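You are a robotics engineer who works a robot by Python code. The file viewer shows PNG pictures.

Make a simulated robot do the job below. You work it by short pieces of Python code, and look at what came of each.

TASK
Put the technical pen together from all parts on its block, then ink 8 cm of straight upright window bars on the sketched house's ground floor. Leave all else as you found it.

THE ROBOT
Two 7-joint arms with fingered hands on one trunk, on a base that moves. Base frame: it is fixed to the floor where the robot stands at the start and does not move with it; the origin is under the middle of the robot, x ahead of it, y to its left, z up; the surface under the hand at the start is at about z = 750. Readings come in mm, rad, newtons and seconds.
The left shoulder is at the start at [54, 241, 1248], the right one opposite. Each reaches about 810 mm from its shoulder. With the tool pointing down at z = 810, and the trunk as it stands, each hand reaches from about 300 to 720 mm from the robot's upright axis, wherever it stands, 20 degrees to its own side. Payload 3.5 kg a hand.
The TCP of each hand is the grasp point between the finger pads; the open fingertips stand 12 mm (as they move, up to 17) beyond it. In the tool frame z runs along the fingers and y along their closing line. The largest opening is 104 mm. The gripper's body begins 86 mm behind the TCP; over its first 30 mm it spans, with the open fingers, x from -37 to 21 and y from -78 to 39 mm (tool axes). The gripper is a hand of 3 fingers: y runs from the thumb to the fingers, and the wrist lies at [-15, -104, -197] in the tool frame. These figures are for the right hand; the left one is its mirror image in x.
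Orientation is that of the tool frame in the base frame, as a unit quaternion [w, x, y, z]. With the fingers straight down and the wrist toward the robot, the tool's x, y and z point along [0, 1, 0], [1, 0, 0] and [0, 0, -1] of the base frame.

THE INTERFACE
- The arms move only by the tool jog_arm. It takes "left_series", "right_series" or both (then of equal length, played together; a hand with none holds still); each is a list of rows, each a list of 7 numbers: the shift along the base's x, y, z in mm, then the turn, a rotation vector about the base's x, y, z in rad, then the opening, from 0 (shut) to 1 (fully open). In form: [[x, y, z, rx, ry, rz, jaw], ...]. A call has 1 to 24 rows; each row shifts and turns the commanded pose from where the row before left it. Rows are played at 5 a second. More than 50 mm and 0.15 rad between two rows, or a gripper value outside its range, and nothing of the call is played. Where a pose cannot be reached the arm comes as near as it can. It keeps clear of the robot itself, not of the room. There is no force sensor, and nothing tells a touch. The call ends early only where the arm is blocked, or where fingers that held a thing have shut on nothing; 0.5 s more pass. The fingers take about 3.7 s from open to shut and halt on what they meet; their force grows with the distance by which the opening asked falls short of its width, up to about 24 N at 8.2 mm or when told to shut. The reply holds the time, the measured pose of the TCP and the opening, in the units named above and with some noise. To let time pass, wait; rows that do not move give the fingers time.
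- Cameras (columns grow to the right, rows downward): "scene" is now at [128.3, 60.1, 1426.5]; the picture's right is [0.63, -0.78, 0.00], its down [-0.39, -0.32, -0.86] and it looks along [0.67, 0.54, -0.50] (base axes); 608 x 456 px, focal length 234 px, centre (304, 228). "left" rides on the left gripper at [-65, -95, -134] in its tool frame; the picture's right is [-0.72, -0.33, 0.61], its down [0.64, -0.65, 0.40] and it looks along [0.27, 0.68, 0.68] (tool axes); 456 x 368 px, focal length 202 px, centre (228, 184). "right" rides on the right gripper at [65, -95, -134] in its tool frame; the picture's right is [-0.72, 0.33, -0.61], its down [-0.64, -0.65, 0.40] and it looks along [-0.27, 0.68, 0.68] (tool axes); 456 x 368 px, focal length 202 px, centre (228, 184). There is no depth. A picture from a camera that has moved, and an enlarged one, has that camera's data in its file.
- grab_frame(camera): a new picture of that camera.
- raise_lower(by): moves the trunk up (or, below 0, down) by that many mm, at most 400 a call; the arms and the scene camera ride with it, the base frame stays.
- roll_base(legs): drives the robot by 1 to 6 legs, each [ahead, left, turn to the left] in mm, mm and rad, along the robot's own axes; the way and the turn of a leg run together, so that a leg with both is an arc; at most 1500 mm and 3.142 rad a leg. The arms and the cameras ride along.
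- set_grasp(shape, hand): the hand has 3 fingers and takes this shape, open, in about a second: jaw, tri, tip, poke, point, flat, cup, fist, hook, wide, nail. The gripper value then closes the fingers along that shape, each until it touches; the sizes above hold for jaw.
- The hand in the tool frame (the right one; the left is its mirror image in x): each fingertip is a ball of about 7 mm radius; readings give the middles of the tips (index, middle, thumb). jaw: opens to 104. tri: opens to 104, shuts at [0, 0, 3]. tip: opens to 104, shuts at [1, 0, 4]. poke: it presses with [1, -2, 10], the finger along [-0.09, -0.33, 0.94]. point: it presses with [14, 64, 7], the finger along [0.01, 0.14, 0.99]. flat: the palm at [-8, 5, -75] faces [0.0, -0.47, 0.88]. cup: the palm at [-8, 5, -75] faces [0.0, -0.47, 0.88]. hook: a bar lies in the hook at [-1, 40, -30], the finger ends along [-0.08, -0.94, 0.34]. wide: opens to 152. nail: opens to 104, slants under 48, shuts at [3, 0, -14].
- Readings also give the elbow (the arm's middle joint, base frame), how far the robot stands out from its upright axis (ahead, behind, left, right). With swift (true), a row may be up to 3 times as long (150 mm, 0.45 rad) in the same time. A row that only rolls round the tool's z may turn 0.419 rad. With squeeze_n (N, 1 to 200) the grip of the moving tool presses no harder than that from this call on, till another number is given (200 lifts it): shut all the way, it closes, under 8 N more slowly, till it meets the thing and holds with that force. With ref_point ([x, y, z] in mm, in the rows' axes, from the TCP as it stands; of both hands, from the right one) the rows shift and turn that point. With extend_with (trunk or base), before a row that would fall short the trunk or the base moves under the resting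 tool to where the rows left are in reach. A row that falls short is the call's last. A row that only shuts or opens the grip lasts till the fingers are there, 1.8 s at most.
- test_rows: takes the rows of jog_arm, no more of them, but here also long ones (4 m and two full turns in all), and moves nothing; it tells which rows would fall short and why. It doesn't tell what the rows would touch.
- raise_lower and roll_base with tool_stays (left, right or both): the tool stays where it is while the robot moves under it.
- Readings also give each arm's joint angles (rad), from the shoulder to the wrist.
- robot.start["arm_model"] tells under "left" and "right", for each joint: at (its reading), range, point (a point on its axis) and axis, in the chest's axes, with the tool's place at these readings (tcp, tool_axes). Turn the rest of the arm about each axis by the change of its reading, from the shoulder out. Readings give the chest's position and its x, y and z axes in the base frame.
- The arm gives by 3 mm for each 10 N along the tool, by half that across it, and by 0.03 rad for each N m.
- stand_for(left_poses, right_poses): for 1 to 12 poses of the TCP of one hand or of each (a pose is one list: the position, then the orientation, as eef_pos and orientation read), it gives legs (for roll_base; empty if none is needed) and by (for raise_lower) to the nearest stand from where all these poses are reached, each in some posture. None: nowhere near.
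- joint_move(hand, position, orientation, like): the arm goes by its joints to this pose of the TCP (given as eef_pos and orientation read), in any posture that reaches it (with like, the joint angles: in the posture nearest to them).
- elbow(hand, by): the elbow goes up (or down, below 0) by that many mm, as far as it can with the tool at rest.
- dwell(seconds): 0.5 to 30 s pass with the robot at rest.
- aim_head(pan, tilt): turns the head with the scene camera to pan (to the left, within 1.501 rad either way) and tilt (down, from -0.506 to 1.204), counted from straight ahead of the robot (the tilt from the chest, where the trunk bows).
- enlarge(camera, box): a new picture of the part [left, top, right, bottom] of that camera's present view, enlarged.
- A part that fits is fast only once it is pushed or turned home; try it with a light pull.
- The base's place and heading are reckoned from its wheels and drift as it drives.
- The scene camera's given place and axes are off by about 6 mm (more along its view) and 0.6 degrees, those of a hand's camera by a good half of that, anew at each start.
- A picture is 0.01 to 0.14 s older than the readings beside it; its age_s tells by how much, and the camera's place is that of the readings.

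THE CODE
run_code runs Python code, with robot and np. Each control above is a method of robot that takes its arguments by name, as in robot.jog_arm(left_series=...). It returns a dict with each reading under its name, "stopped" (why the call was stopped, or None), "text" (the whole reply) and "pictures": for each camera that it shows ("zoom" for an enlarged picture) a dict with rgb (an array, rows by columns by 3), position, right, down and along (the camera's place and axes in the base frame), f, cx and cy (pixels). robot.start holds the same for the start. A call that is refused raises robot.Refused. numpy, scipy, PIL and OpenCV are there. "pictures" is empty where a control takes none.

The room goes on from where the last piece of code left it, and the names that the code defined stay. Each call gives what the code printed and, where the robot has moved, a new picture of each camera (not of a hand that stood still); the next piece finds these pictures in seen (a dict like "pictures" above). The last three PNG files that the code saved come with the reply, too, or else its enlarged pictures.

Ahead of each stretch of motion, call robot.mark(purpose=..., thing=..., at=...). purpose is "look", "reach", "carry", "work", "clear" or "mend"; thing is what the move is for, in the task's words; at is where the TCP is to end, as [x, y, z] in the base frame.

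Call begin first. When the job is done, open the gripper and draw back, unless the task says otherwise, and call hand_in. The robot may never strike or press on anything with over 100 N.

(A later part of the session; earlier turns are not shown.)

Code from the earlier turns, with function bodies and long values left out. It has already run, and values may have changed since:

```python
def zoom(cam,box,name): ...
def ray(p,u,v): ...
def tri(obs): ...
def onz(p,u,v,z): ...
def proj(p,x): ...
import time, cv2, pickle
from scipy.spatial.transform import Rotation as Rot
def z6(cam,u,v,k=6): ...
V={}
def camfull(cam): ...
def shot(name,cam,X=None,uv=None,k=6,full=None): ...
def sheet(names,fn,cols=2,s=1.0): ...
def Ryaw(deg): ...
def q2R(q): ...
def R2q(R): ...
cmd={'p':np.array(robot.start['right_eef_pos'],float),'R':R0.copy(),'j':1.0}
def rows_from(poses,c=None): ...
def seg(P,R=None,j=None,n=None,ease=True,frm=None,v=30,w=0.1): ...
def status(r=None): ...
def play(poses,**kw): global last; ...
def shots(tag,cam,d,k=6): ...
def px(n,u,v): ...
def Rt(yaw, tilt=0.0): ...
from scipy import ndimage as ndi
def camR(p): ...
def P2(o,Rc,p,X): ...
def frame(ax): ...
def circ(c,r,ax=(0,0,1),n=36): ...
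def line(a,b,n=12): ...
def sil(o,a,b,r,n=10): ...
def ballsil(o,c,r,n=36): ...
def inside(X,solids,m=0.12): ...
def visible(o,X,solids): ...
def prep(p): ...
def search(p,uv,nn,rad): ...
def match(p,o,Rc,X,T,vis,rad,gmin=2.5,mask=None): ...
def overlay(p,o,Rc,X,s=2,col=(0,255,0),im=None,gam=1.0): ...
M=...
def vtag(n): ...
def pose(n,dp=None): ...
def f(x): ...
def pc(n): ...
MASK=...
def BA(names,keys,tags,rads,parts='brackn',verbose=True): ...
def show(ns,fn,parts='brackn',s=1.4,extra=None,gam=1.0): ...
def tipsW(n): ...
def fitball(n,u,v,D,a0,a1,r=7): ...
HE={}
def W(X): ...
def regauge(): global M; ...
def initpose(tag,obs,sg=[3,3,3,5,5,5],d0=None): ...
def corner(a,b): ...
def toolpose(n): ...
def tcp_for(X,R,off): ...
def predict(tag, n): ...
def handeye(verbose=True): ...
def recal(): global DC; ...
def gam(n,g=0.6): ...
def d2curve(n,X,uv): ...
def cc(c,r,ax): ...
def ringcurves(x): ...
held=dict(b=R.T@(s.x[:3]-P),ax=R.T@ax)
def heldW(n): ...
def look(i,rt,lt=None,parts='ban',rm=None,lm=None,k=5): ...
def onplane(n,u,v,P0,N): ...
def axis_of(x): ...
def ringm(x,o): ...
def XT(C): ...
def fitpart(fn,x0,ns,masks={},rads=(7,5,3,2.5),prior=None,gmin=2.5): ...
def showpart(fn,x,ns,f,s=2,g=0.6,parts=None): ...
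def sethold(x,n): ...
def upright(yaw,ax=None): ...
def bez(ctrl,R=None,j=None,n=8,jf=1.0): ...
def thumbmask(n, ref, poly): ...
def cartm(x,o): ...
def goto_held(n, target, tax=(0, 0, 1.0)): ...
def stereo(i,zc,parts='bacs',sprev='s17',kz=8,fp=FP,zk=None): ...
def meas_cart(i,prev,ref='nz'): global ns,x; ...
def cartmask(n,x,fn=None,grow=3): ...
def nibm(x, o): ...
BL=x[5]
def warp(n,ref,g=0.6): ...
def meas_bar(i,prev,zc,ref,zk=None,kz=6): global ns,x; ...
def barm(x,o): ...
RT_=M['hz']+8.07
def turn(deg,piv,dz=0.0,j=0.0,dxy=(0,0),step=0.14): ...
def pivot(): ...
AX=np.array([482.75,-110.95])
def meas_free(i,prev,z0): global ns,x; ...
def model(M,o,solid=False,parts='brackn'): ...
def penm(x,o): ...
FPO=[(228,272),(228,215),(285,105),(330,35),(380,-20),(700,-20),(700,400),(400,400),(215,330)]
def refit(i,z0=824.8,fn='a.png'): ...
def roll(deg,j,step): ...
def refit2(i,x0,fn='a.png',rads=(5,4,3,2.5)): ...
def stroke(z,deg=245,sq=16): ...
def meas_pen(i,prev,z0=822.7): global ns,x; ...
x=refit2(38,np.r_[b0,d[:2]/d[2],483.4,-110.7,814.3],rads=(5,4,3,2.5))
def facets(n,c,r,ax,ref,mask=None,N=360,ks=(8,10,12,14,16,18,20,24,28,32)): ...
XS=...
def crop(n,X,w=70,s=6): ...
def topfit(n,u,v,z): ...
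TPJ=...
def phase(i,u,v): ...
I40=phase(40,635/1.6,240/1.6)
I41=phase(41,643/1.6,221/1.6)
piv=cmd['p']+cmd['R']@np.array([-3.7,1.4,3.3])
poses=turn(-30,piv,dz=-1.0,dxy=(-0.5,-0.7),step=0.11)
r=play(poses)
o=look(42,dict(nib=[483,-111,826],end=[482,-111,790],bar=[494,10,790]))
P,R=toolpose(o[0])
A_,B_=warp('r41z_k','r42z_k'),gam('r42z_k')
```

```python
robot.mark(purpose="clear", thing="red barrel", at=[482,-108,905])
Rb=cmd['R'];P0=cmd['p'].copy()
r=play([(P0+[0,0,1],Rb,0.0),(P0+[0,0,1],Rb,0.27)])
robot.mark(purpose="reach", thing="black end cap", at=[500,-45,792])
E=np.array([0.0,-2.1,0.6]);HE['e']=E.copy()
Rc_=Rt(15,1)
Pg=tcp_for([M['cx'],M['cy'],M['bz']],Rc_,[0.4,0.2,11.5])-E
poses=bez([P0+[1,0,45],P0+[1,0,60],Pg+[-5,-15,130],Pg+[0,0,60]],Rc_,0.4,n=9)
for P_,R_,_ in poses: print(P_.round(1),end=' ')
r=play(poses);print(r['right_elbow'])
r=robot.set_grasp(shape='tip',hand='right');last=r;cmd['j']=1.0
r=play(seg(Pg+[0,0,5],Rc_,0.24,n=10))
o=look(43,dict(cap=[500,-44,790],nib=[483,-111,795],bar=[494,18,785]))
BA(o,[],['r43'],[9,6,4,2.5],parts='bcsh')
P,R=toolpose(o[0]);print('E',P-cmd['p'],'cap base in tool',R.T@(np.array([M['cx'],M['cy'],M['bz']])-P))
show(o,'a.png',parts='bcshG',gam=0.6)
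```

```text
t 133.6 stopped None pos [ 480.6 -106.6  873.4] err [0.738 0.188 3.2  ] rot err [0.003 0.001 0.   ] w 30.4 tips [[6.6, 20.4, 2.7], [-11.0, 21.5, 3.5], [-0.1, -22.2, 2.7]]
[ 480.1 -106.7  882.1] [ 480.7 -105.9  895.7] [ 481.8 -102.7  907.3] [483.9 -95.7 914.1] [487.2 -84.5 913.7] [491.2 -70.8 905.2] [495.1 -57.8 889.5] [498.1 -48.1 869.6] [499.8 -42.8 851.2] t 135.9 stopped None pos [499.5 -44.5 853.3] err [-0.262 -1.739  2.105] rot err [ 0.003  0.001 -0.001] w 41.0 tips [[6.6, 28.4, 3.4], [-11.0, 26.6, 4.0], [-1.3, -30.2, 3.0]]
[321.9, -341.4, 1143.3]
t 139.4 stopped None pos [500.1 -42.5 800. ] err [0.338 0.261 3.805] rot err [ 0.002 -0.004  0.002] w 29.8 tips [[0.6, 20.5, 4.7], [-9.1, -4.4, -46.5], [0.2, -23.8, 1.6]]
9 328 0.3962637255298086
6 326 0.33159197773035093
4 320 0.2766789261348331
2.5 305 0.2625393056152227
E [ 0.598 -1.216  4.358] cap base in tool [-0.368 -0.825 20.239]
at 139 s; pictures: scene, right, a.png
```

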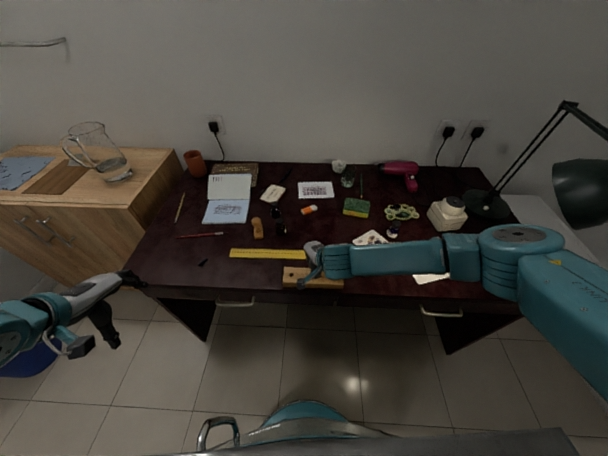

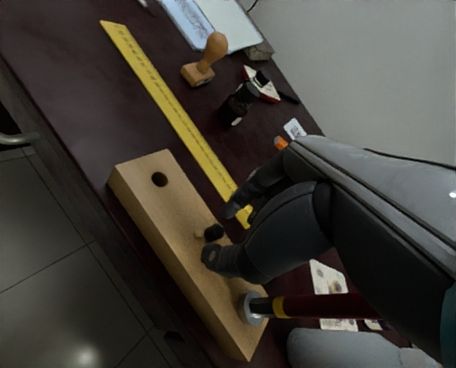

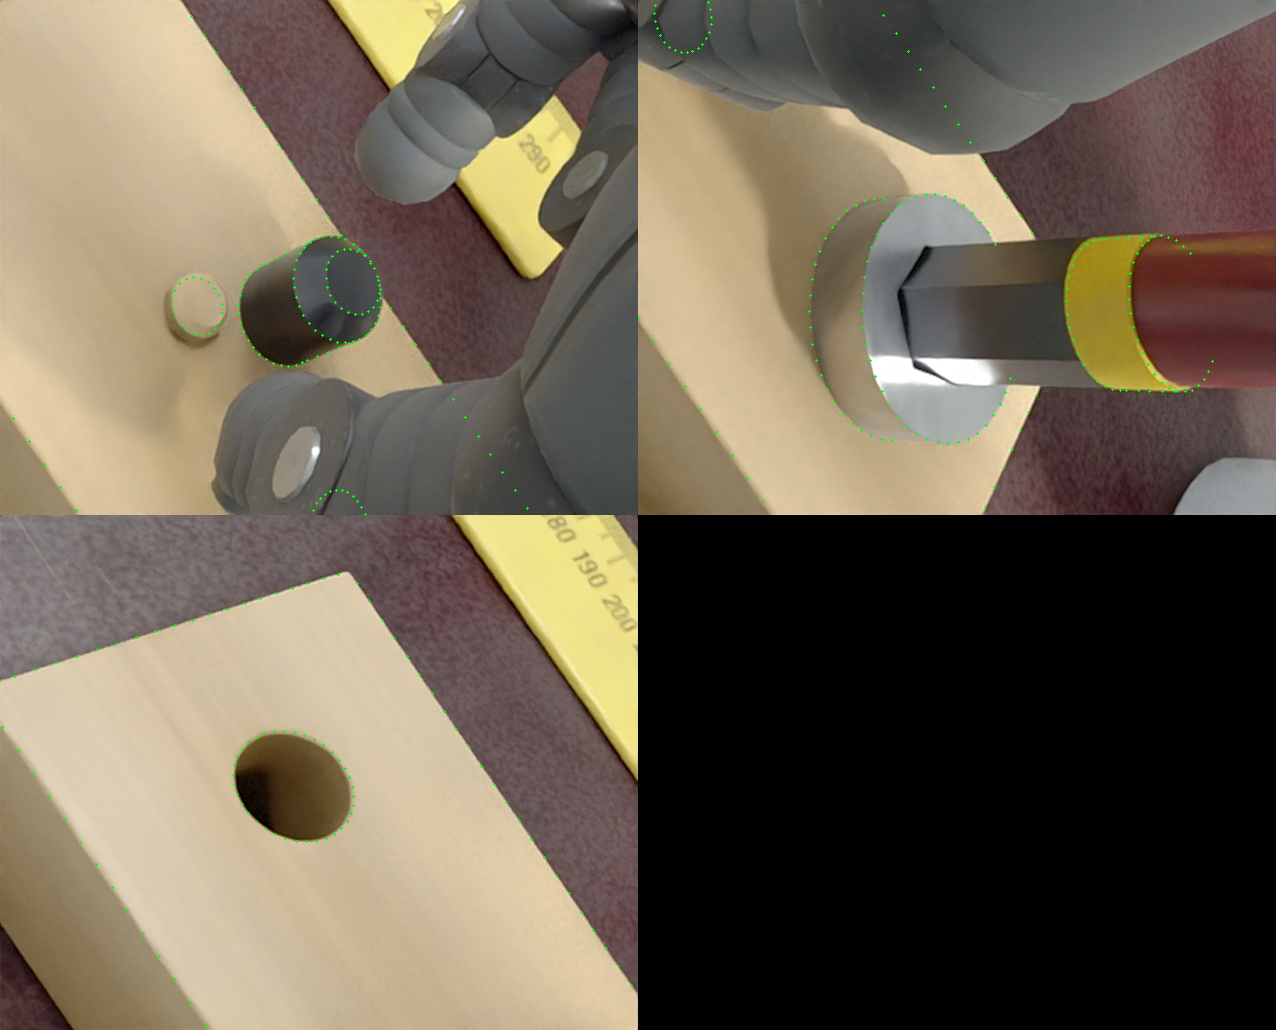

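```python
P0=cmd['p'].copy();P1=P0+Rc_@np.array([-0.85,-1.0,8.6])
r=play([((P0+2*P1)/3,Rc_,0.21),(P1,Rc_,0.18),(P1,Rc_,0.0),(P1,Rc_,0.0)],squeeze_n=13)
HE['e']=np.array([0.4,-1.3,4.0])
def capm(x,o):
    a=axis_of(x);b=x[:3];r=M['cr']
    return [circ(b,r,a,48),circ(b+12*a,r,a,48),circ(b+15.04*a,M['ct'],a,36)]+sil(o,b,b+12*a,r,8),[(b,b+12*a,r,r),(b+12*a,b+15.04*a,r,M['ct'])]
o=look(44,dict(cap=[500,-44,790],nib=[483,-111,795],bar=[494,18,785]))
BA(o,[],['r44'],[9,6,4,2.5],parts='bsh',verbose=False)
x=np.array([M['cx'],M['cy'],M['bz'],0,0]);sethold(x,o[0])
showpart(capm,x,o[:1],'a.png',parts='bh')
```

```text
t 141.2 stopped None pos [500.2 -43.8 791.4] err [1.039 0.002 3.821] rot err [ 0.005 -0.003  0.004] w 13.4 tips [[1.2, 10.2, 2.5], [-9.4, -4.1, -56.4], [-0.6, -12.6, 2.3]]
held {'b': array([ 0.108,  0.421, 11.972]), 'ax': array([ 0.004,  0.02 , -1.   ])} E [ 0.291 -0.894  4.682]
at 141 s; pictures: scene, right, a.png
```

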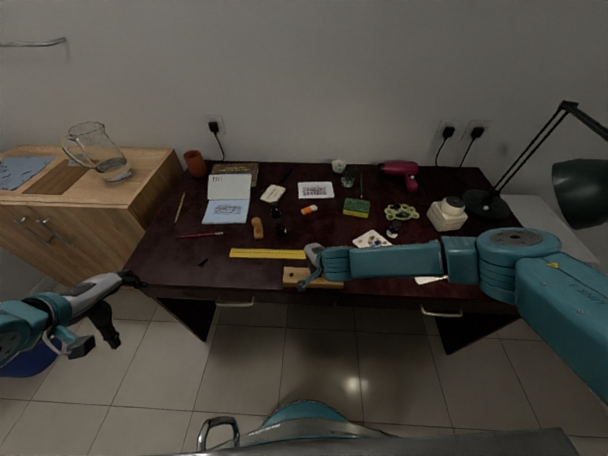

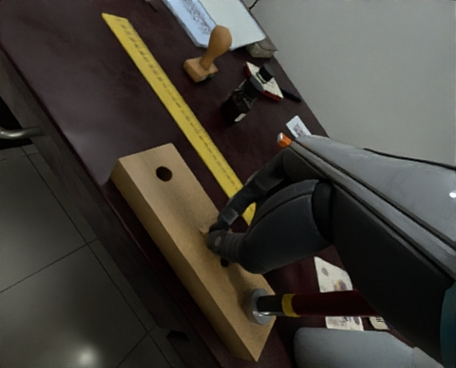

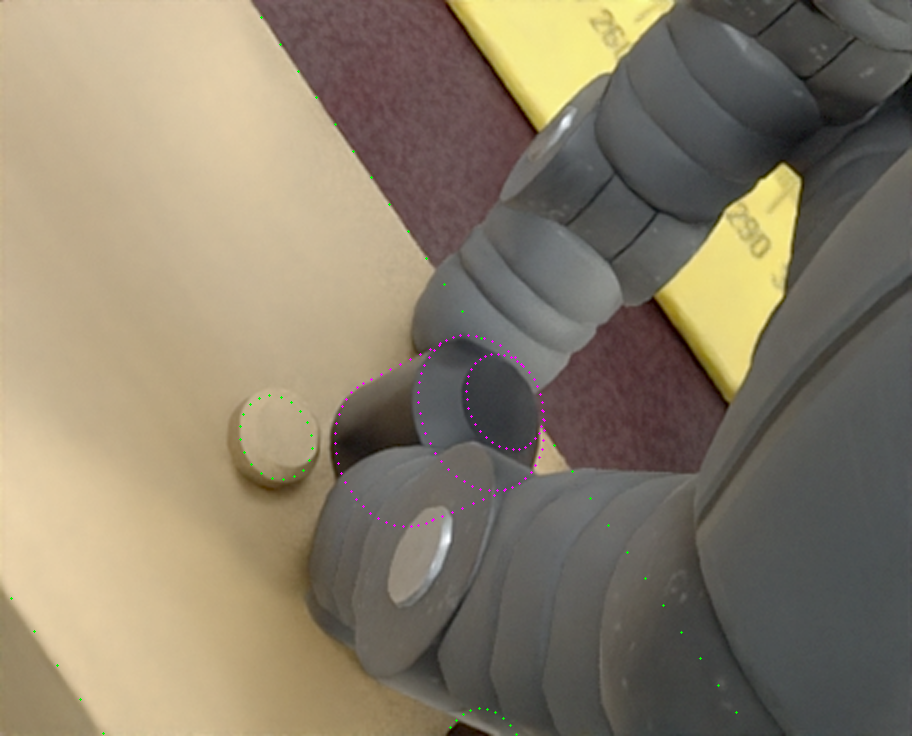

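```python
robot.mark(purpose="carry", thing="black end cap onto the barrel", at=[483,-111,900])
P1=cmd['p'].copy()
r=play([(P1+[0,0,dz],Rc_,0.0) for dz in (3,9,15)])
o=look(45,dict(cap=[500,-44,803],nib=[483,-111,795],bar=[494,18,785]))
BA(o,[],['r45'],[9,6,4,2.5],parts='bsh',verbose=False)
TPC=[(150,300),(155,255),(180,228),(220,222),(238,219),(265,233),(345,233),(456,100),(700,100),(700,400),(200,400)]
x=fitpart(capm,heldW(o[0]),o[:1],{o[0]:[thumbmask(o[0],'r44_cap',TPC)]},prior=[.4,.4,.4,.1,.1],gmin=1);sethold(x,o[0])
showpart(capm,x,o[:1],'a.png',parts='bh')
```

```text
t 142.2 stopped None pos [500.2 -43.5 805.7] err [1.039 0.302 3.121] rot err [ 0.002 -0.004  0.002] w 13.4 tips [[1.2, 10.2, 2.5], [-7.9, -2.3, -59.2], [-0.6, -12.6, 2.3]]
fit [499.551 -45.138 794.592   0.001   0.011] sd [0.152 0.05  0.169 0.005 0.003] n 80 med 0.28
held {'b': array([ 0.211, -0.513, 11.907]), 'ax': array([ 0.014,  0.025, -1.   ])} E [ 0.708 -1.52   3.928]
at 142 s; pictures: scene, right, a.png
```

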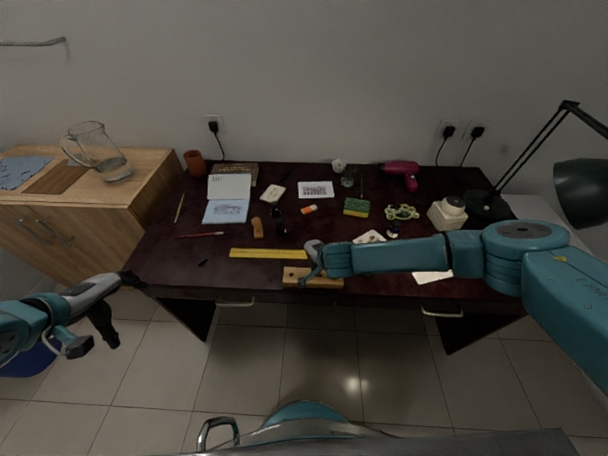

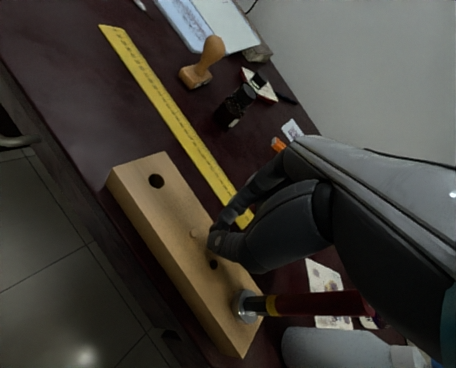

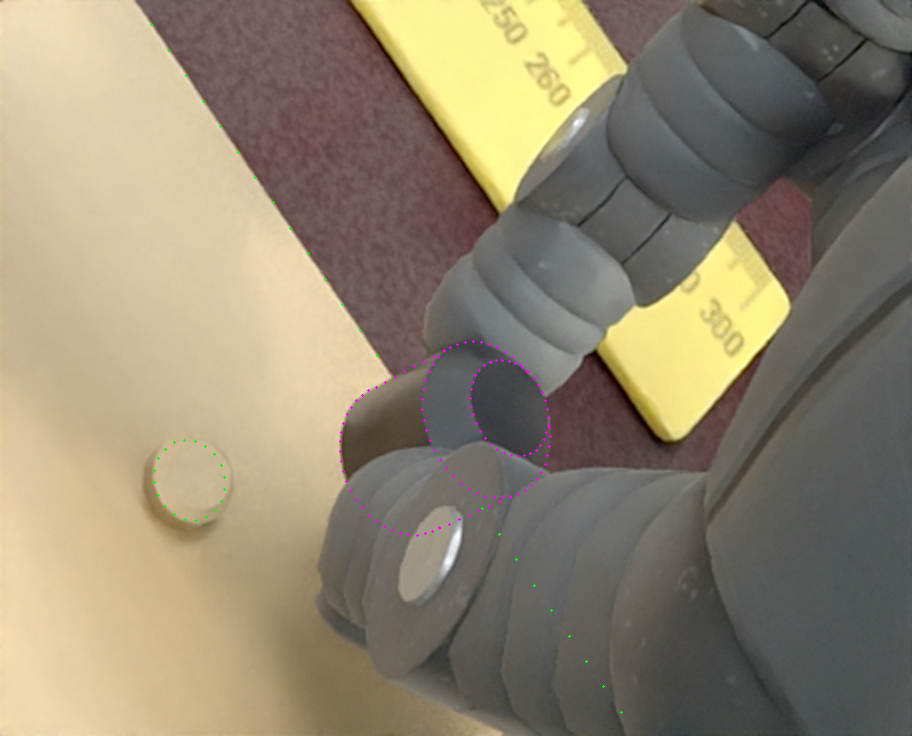

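```python
HANDC=[((0,-11,3),(0,-23,-16),9.5),((0,-23,-16),(0,-38,-45),13),((0,-38,-45),(-3,-48,-85),21),((0,10,3),(0,22,-10),9),((0,22,-10),(-5,32,-30),20),((-5,32,-30),(-5,28,-80),24),((-8,20,-100),(-8,-60,-115),32),((0,0,6),(0,0,5),9)]
def pen_clear(P,R,top=886.5):
    zs=np.arange(790,top,1.0);Q=(np.c_[np.tile(AX,(len(zs),1)),zs]-P)@R;rr=np.where(zs>881.5,2,6.6) if top<890 else 6.6;m=1e9
    for a,b,r_ in HANDC:
        a,b=np.array(a,float),np.array(b,float);t=np.clip((Q-a)@(b-a)/((b-a)@(b-a)),0,1);m=min(m,(np.linalg.norm(Q-a-t[:,None]*(b-a),axis=1)-r_-rr).min())
    return m
E=np.array([0.3,-1.8,3.5]);HE['e']=E.copy();ST=RT_+BL+5
Ru=upright(82);Pt=tcp_for([AX[0],AX[1],ST+4],Ru,held['b'])-E
poses=bez([cmd['p']+[0,3,90],cmd['p']+[-2,-5,125],Pt+[0,3,25],Pt],Ru,n=14)
print([round(pen_clear(P_+E,R_)) for P_,R_,_ in poses])
t=robot.test_rows(right_series=rows_from(poses))['text'];print(t)
if min(pen_clear(P_+E,R_) for P_,R_,_ in poses[:-3])>5 and 'every row is in reach' in t:
    r=play(poses);print(r['right_elbow'])
    ns=stereo(46,850,parts='bshP',sprev='s41',kz=8,fp=FPO,zk=880)
    showpart(capm,heldW(ns[0]),ns[1::2],'a.png',parts='bsh',s=1.6)
```

```text
[30, 29, 30, 33, 32, 33, 30, 26, 22, 18, 14, 8, 3, -1]
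every row is in reach
right fingertips at the last pose, as now bent (base frame): [[484.0, -100.0, 899.0], [492.0, -115.0, 960.0], [482.0, -121.0, 899.0]]
t 145.3 stopped None pos [ 484.5 -108.5  900.6] err [1.643 0.489 1.983] rot err [ 0.002  0.005 -0.001] w 13.4 tips [[1.2, 10.2, 2.5], [-7.9, -2.3, -59.2], [-0.6, -12.6, 2.3]]
[303.8, -408.7, 1200.9]
at 145 s; pictures: scene, right, a.png
```

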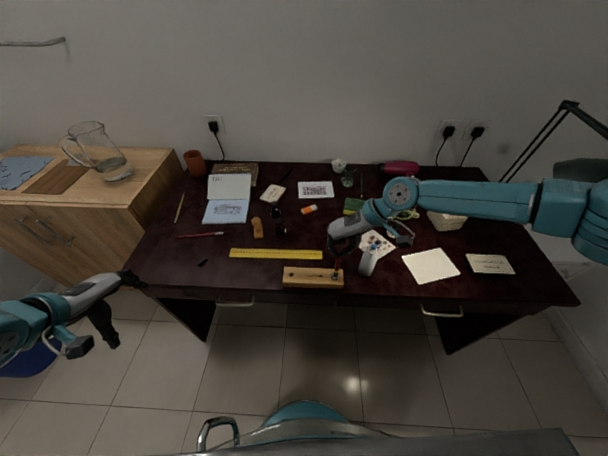

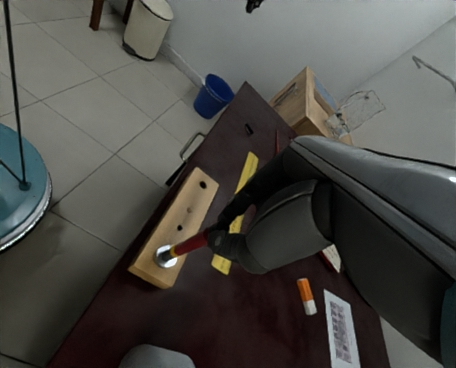

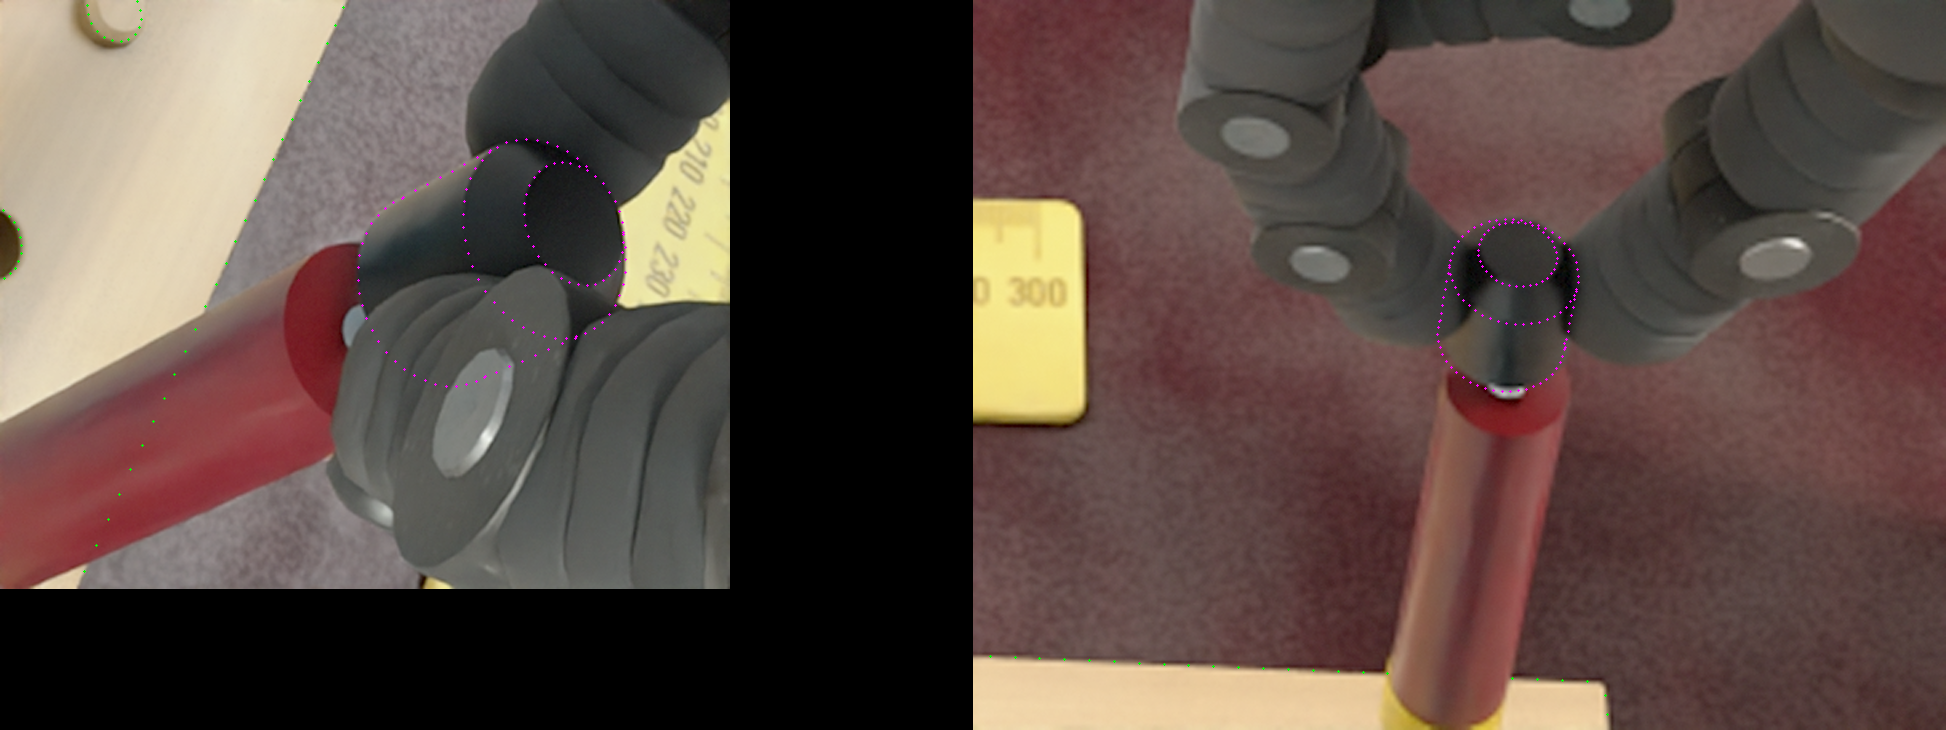

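```python
def meas_cap(ns,xp0=None,xc0=None):
    global x,xp
    mk={n:[thumbmask(n,'r44_cap',TPC)] for n in ns[:2]}
    x=fitpart(capm,heldW(ns[0]) if xc0 is None else xc0,ns,mk,rads=(7,5,4,3),prior=[2,2,2,.1,.1],gmin=0.8);sethold(x,ns[0])
    mk2={n:mk.get(n,[])+[cartmask(n,x,capm,3)] for n in ns}
    xp=fitpart(penm,np.r_[AX,RT_,0,0,AX,M['hz']] if xp0 is None else xp0,ns,mk2,rads=(9,6,4,3,2.5),prior=[3,3,3,.1,.1,1,1,1],gmin=1.0)
    top=xp[:3]+BL*axis_of(xp);print('barrel gap',xp[2]-xp[7]-8.07,'barrel top',top,'cap base - barrel top',x[:3]-top)
    both=lambda y,o:(capm(x,o)[0]+penm(xp,o)[0],capm(x,o)[1]+penm(xp,o)[1])
    showpart(both,x,ns[1::2],'a.png',s=1.6);return top
top=meas_cap(ns)
```

```text
fit [ 482.128 -110.073  889.635   -0.009    0.008] sd [0.024 0.025 0.028 0.002 0.002] n 368 med 0.86
held {'b': array([ 0.267, -0.886, 11.507]), 'ax': array([ 0.021,  0.036, -0.999])} E [-0.255 -0.593  2.542]
fit [ 482.405 -110.896  822.612   -0.008   -0.003  482.392 -110.756  814.694] sd [0.017 0.013 0.025 0.    0.    0.033 0.017 0.063] n 620 med 0.27
barrel gap -0.15232523389983754 barrel top [ 481.933 -111.083  881.435] cap base - barrel top [0.196 1.01  8.2  ]
at 145 s; pictures: a.png
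```

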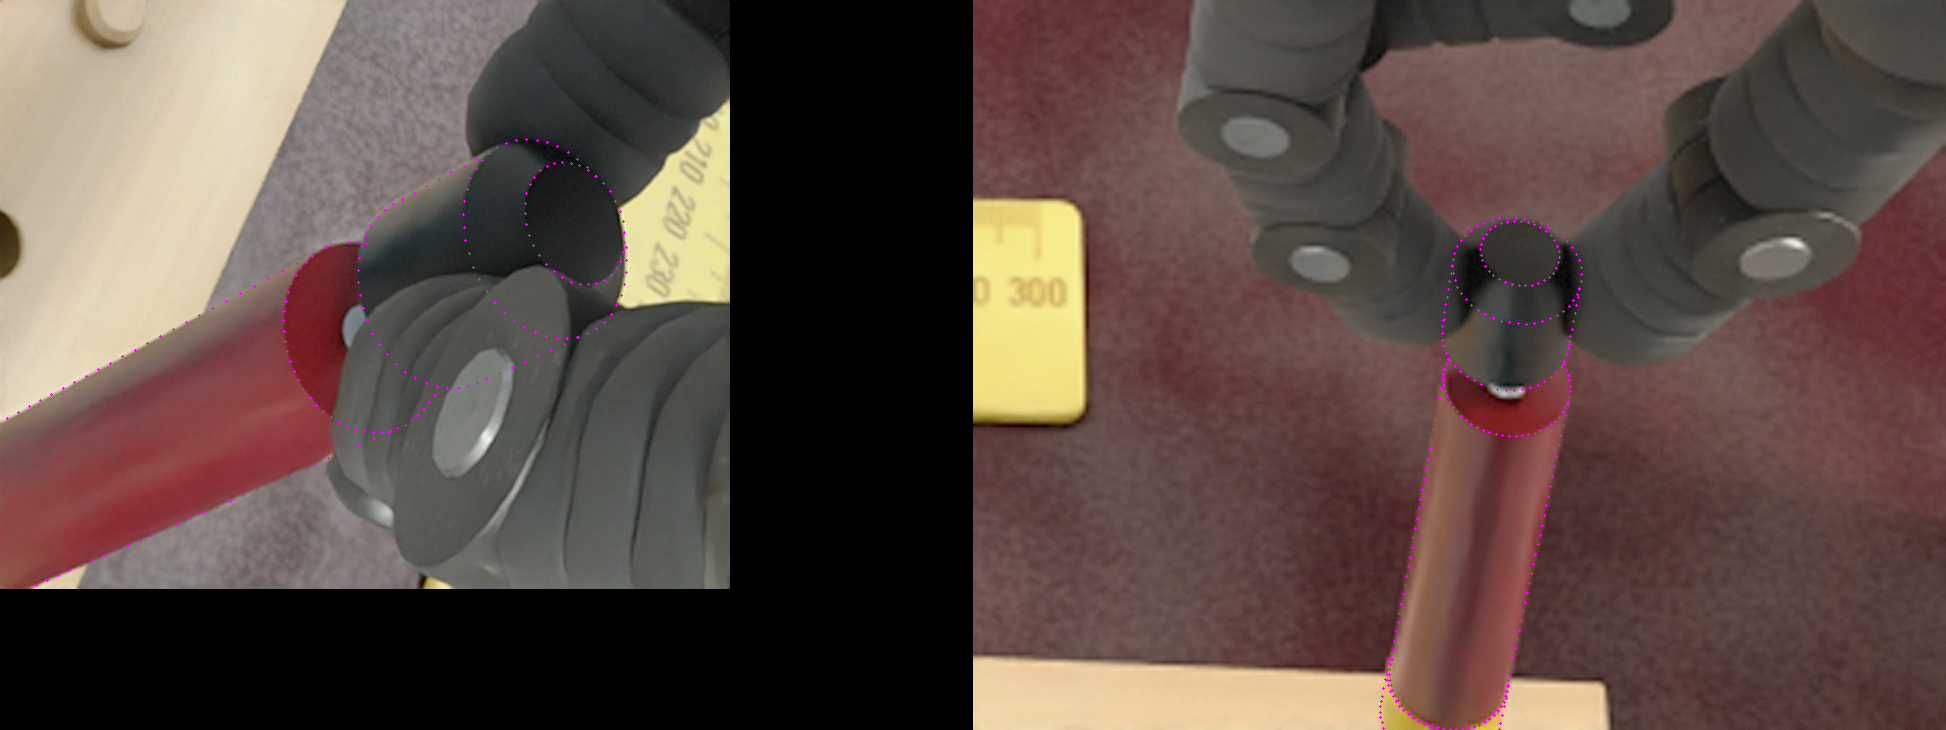

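```python
robot.mark(purpose="work", thing="black end cap: push it onto the barrel", at=[482,-111,891])
P0=cmd['p'].copy()+[-0.2,-1.0,0]
r=play([(P0+[0,0,-dz],Ru,0.0) for dz in (0.8,2.2,3.6,5,6.4,7.8)])
HE['e']=np.array([-0.2,-0.8,2.8])
ns=stereo(47,850,parts='bshP',sprev='s46',kz=8,fp=FPO,zk=876);top=meas_cap(ns,xp)
```

```text
t 146.9 stopped None pos [ 483.4 -111.8  894.6] err [ 0.743 -1.811  3.783] rot err [ 0.002  0.003 -0.005] w 13.4 tips [[1.2, 10.2, 2.5], [-7.9, -2.3, -59.2], [-0.6, -12.6, 2.3]]
fit [ 482.176 -111.97   883.534   -0.007    0.006] sd [0.023 0.025 0.023 0.002 0.002] n 380 med 0.54
held {'b': array([ 0.521, -0.812, 11.036]), 'ax': array([ 0.019,  0.034, -0.999])} E [ 0.221 -1.581  3.765]
fit [ 482.469 -111.254  822.644   -0.004   -0.009  482.454 -111.145  814.718] sd [0.017 0.014 0.032 0.    0.    0.033 0.016 0.058] n 560 med 0.29
barrel gap -0.1439287209478337 barrel top [ 482.262 -111.801  881.467] cap base - barrel top [-0.086 -0.168  2.067]
at 147 s; pictures: scene, right, a.png
```

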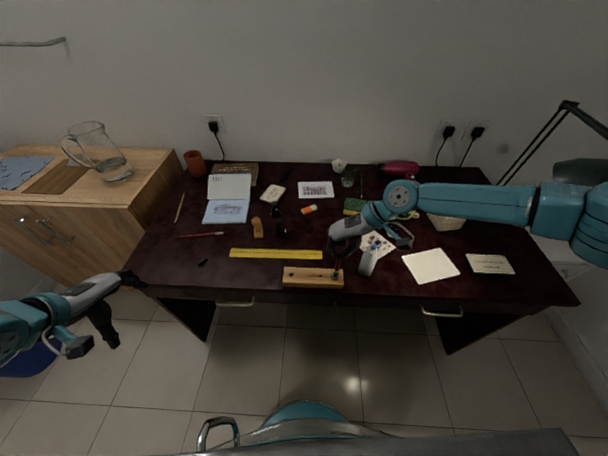

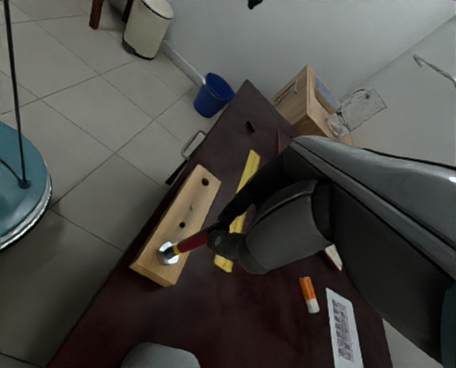

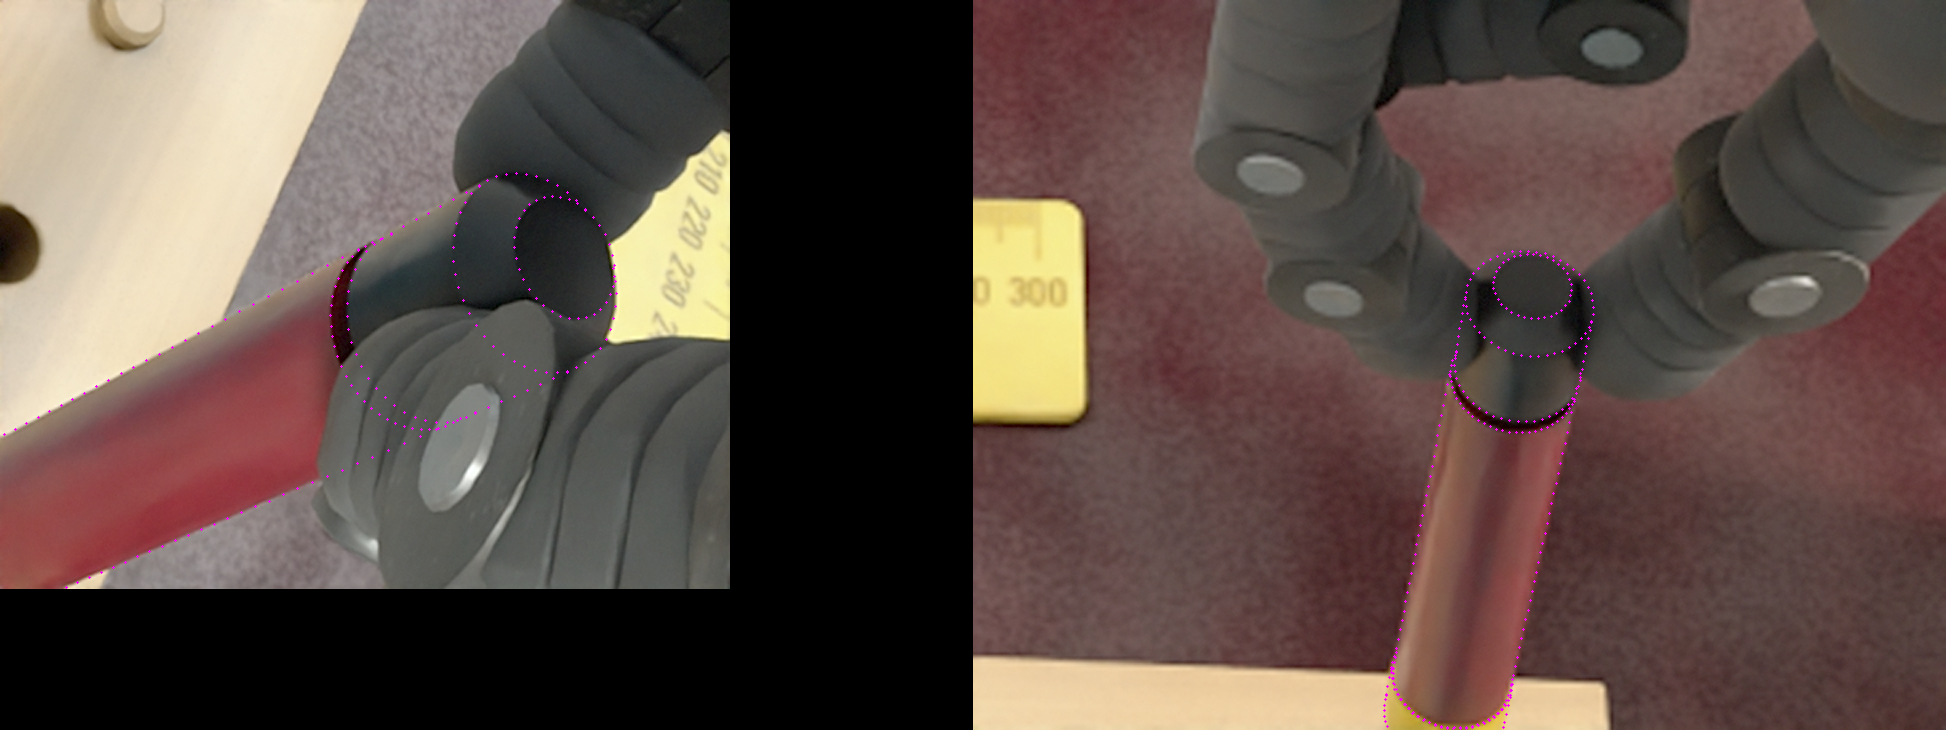

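```python
robot.mark(purpose="work", thing="black end cap: screw it onto the barrel", at=[482,-111,893])
piv=cmd['p']+cmd['R']@np.array([0.65,-0.55,3.3])
poses=turn(-165,piv,dz=-1.2,dxy=(0.0,0.1),step=0.145)
poses=[(P_+np.array([0.3,0.6,-0.5])*min(1,(k+1)/3),R_,j_) for k,(P_,R_,j_) in enumerate(poses)]
t=robot.test_rows(right_series=rows_from(poses))['text'];print(t,len(poses))
if 'every row is in reach' in t:
    r=play(poses);HE['e']=np.array([0.3,-1.5,4.5])
    ns=stereo(48,850,parts='bshP',sprev='s47',kz=8,fp=FPO,zk=876);top=meas_cap(ns)
```

```text
every row is in reach
right fingertips at the last pose, as now bent (base frame): [[484.0, -121.0, 889.0], [473.0, -108.0, 950.0], [481.0, -99.0, 889.0]] 20
t 151.3 stopped None pos [ 482.3 -110.7  894. ] err [ 0.733 -0.496  4.883] rot err [ 0.005 -0.01   0.002] w 13.4 tips [[1.2, 10.2, 2.5], [-7.9, -2.3, -59.2], [-0.6, -12.6, 2.3]]
fit [ 483.547 -111.53   882.003    0.009    0.004] sd [0.018 0.025 0.02  0.001 0.002] n 383 med 0.61
held {'b': array([-0.247,  0.377, 11.968]), 'ax': array([ 0.035,  0.027, -0.999])} E [ 1.828 -0.605  4.84 ]
fit [ 482.987 -111.129  822.03     0.006   -0.01   482.92  -111.019  814.2  ] sd [0.016 0.017 0.035 0.    0.001 0.021 0.02  0.047] n 509 med 0.48
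barrel gap -0.24004108007051883 barrel top [ 483.35  -111.695  880.851] cap base - barrel top [0.197 0.165 1.152]
at 151 s; pictures: scene, right, a.png
```

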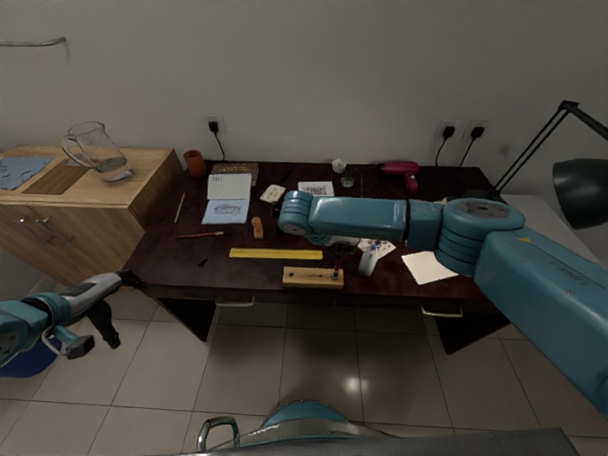

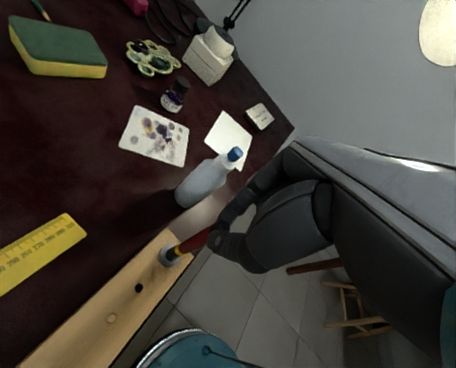

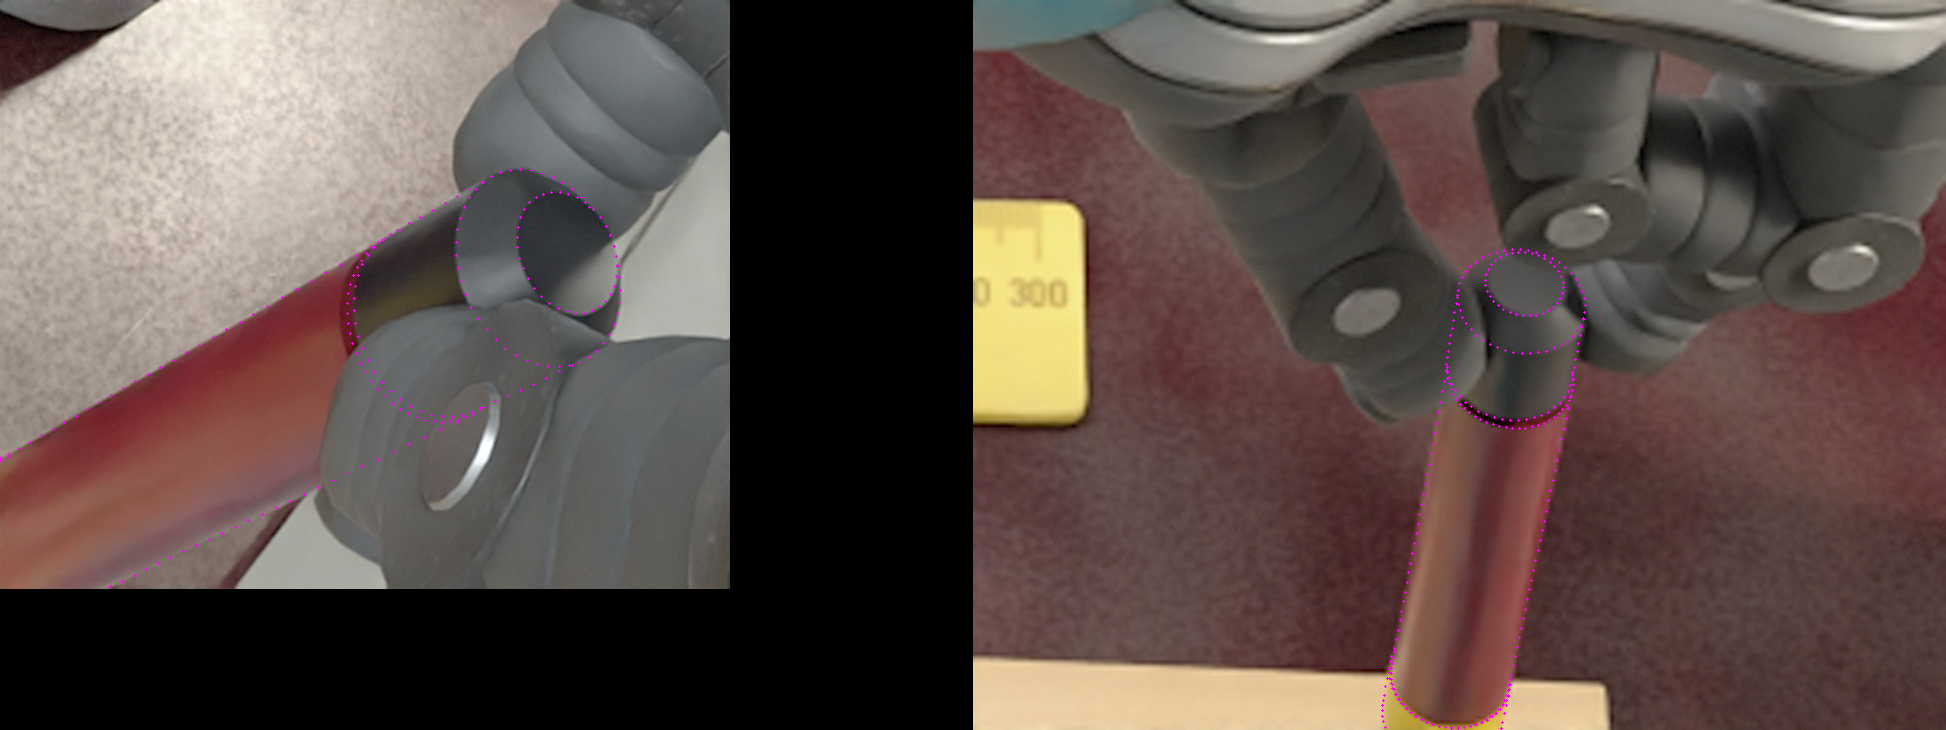

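```python
def topm(x,o):
    a=axis_of(x);b=x[:3];C,S=capm(x,o);t=b-x[5]*a
    return C+[circ(b,M['cr'],a,96),circ(t,M['ar'],a,144)]+sil(o,t-25*a,t,M['ar'],16),S+[(t-25*a,t,M['ar'],M['ar'])]
def capgap(i,x0,g0):
    out=[]
    for n in ('r%dz_k'%i,'s%dz_k'%i):
        o,Rc=pose(n);a=axis_of(x0);d=o-x0[:3];u=d-a*(d@a);u/=np.linalg.norm(u);w=np.cross(a,u);hs=np.arange(-5,3,0.05);prof=0
        for ang in (np.radians([-45,-38,-31,-24,-17]) if n[0]=='r' else np.radians([-20,-10,0,10,20])):
            q=P2(o,Rc,V[n],x0[:3]+6.52*(u*np.cos(ang)+w*np.sin(ang))+hs[:,None]*a)-0.5
            prof=prof+np.stack([ndi.map_coordinates(V[n]['rgb'][...,c].astype(float),[q[:,1],q[:,0]],order=1) for c in range(3)],-1)/5
        out.append(prof)
    return hs,out
import matplotlib;matplotlib.use('Agg');import matplotlib.pyplot as plt
XC={47:np.array([482.176,-111.97,883.534,-0.007,0.006]),48:x.copy()}
def plotgaps(ids):
    fig,axs=plt.subplots(len(ids),2,figsize=(12,2.6*len(ids)),squeeze=False)
    for k,i in enumerate(ids):
        hs,out=capgap(i,XC[i],2)
        for a_,pf in zip(axs[k],out):
            for c,col in enumerate('rgb'): a_.plot(hs,pf[:,c],col)
            a_.set_xticks(np.arange(-5,3.1,0.5));a_.grid();a_.set_title(str(i))
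    plt.tight_layout();plt.savefig('b.png',dpi=90);plt.close()
plotgaps([47,48])
```

```text
Traceback (most recent call last):
  File "code94", line 14, in <module>
    import matplotlib;matplotlib.use('Agg');import matplotlib.pyplot as plt
    ^^^^^^^^^^^^^^^^^
ModuleNotFoundError: No module named 'matplotlib'
at 151 s; pictures: none, as the robot has not moved
```

```python
XC={47:np.array([482.176,-111.97,883.534,-0.007,0.006]),48:x.copy()}
def plotgaps(ids):
    ims=[]
    for i in ids:
        hs,out=capgap(i,XC[i],2)
        for pf in out:
            im=np.full((220,660,3),255,np.uint8);X=lambda h:int(10+(h+5)*80)
            for h in np.arange(-5,3.1,0.5):
                cv2.line(im,(X(h),0),(X(h),200),(210,210,210),1)
                if h%1==0: cv2.putText(im,'%d'%h,(X(h)-8,215),0,0.45,(0,0,0))
            for c,col in enumerate(((255,0,0),(0,160,0),(0,0,255))): cv2.polylines(im,[np.array([(X(h),200-v/pf.max()*190) for h,v in zip(hs,pf[:,c])],np.int32)],False,col,1)
            cv2.putText(im,str(i),(600,20),0,0.6,(0,0,0));ims.append(im)
    sheet(ims,'b.png')
plotgaps([47,48])
```

```text
at 151 s; pictures: b.png
```

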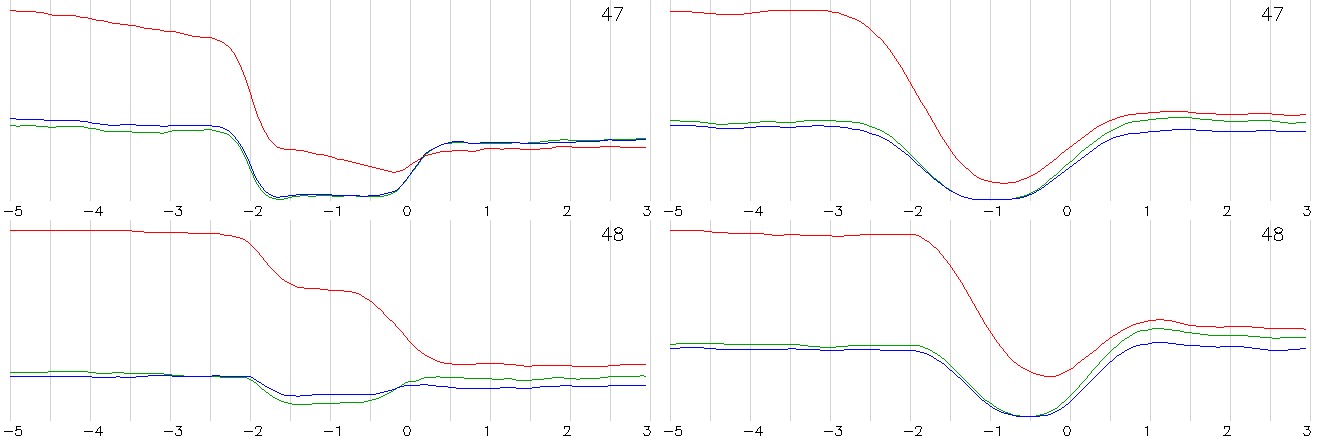

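```python
P0=cmd['p'].copy()+[0,0,1.5];Rb=cmd['R']
r=play([(P0,Rb,0.0),(P0,Rb,0.25)])
r=robot.set_grasp(shape='jaw',hand='right');last=r;cmd['j']=1.0;status()
E=np.array([0.8,-1.5,4.0]);HE['e']=E.copy()
Rb=Rt(160,0);Pg=tcp_for([AX[0],AX[1],882.8+7],Rb,[-0.5,0.5,3.5])-E
poses=seg(Pg,Rt(-83+8,0),0.9,n=1,ease=False)
for k in range(1,24):
    poses.append((Pg,Rt(-75+k*8.3,0),max(0.27,0.9-0.06*k)))
r=play(poses)
r=play(roll(160-(-75+23*8.3),0.27,0.2))
ns=stereo(49,850,parts='bshP',sprev='s48',kz=8,fp=FPO,zk=876)
def mono_cap(ns,z):
    x=fitpart(topm,np.r_[AX,z,0,0,z-881.2],ns[:2],{},rads=(12,9,6,4,3),prior=[2,2,.15,.01,.01,.5],gmin=1);sethold(x,ns[0]);showpart(topm,x,ns[1::2],'a.png',s=1.6,parts='bsh');return x
x=mono_cap(ns,882.8)
```

```text
t 152.9 stopped None pos [ 482.3 -110.6  891.6] err [ 0.733 -0.396  0.983] rot err [ 0.002 -0.004 -0.   ] w 24.1 tips [[1.6, 20.2, 4.2], [-8.6, -4.1, -48.4], [-0.6, -21.1, 3.6]]
t 153.8 stopped None pos [ 482.3 -110.6  891.6] err [ 0.733 -0.396  0.983] rot err [ 0.002 -0.004 -0.   ] w 95.4 tips [[4.5, 54.2, 4.7], [-10.8, 55.5, 3.9], [-0.4, -58.2, 1.2]]
t 159.2 stopped None pos [ 483.3 -111.3  891.7] err [ 1.051 -1.209  2.4  ] rot err [ 0.005  0.003 -0.   ] w 27.0 tips [[6.3, 21.2, 3.9], [-10.7, 21.4, 3.7], [0.2, -22.0, 2.8]]
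t 160.7 stopped None pos [ 483.6 -111.   891.4] err [ 1.351 -0.909  2.1  ] rot err [-0.003  0.008  0.001] w 27.0 tips [[6.3, 21.2, 3.9], [-10.7, 21.4, 3.7], [0.2, -22.0, 2.8]]
fit [ 483.844 -111.207  883.22     0.009   -0.003    1.503] sd [0.035 0.05  0.078 0.001 0.001 0.02 ] n 558 med 0.23
held {'b': array([-0.83 ,  0.185,  8.875]), 'ax': array([ 0.006,  0.006, -1.   ])} E [ 1.633 -1.957  2.797]
at 161 s; pictures: scene, right, a.png
```

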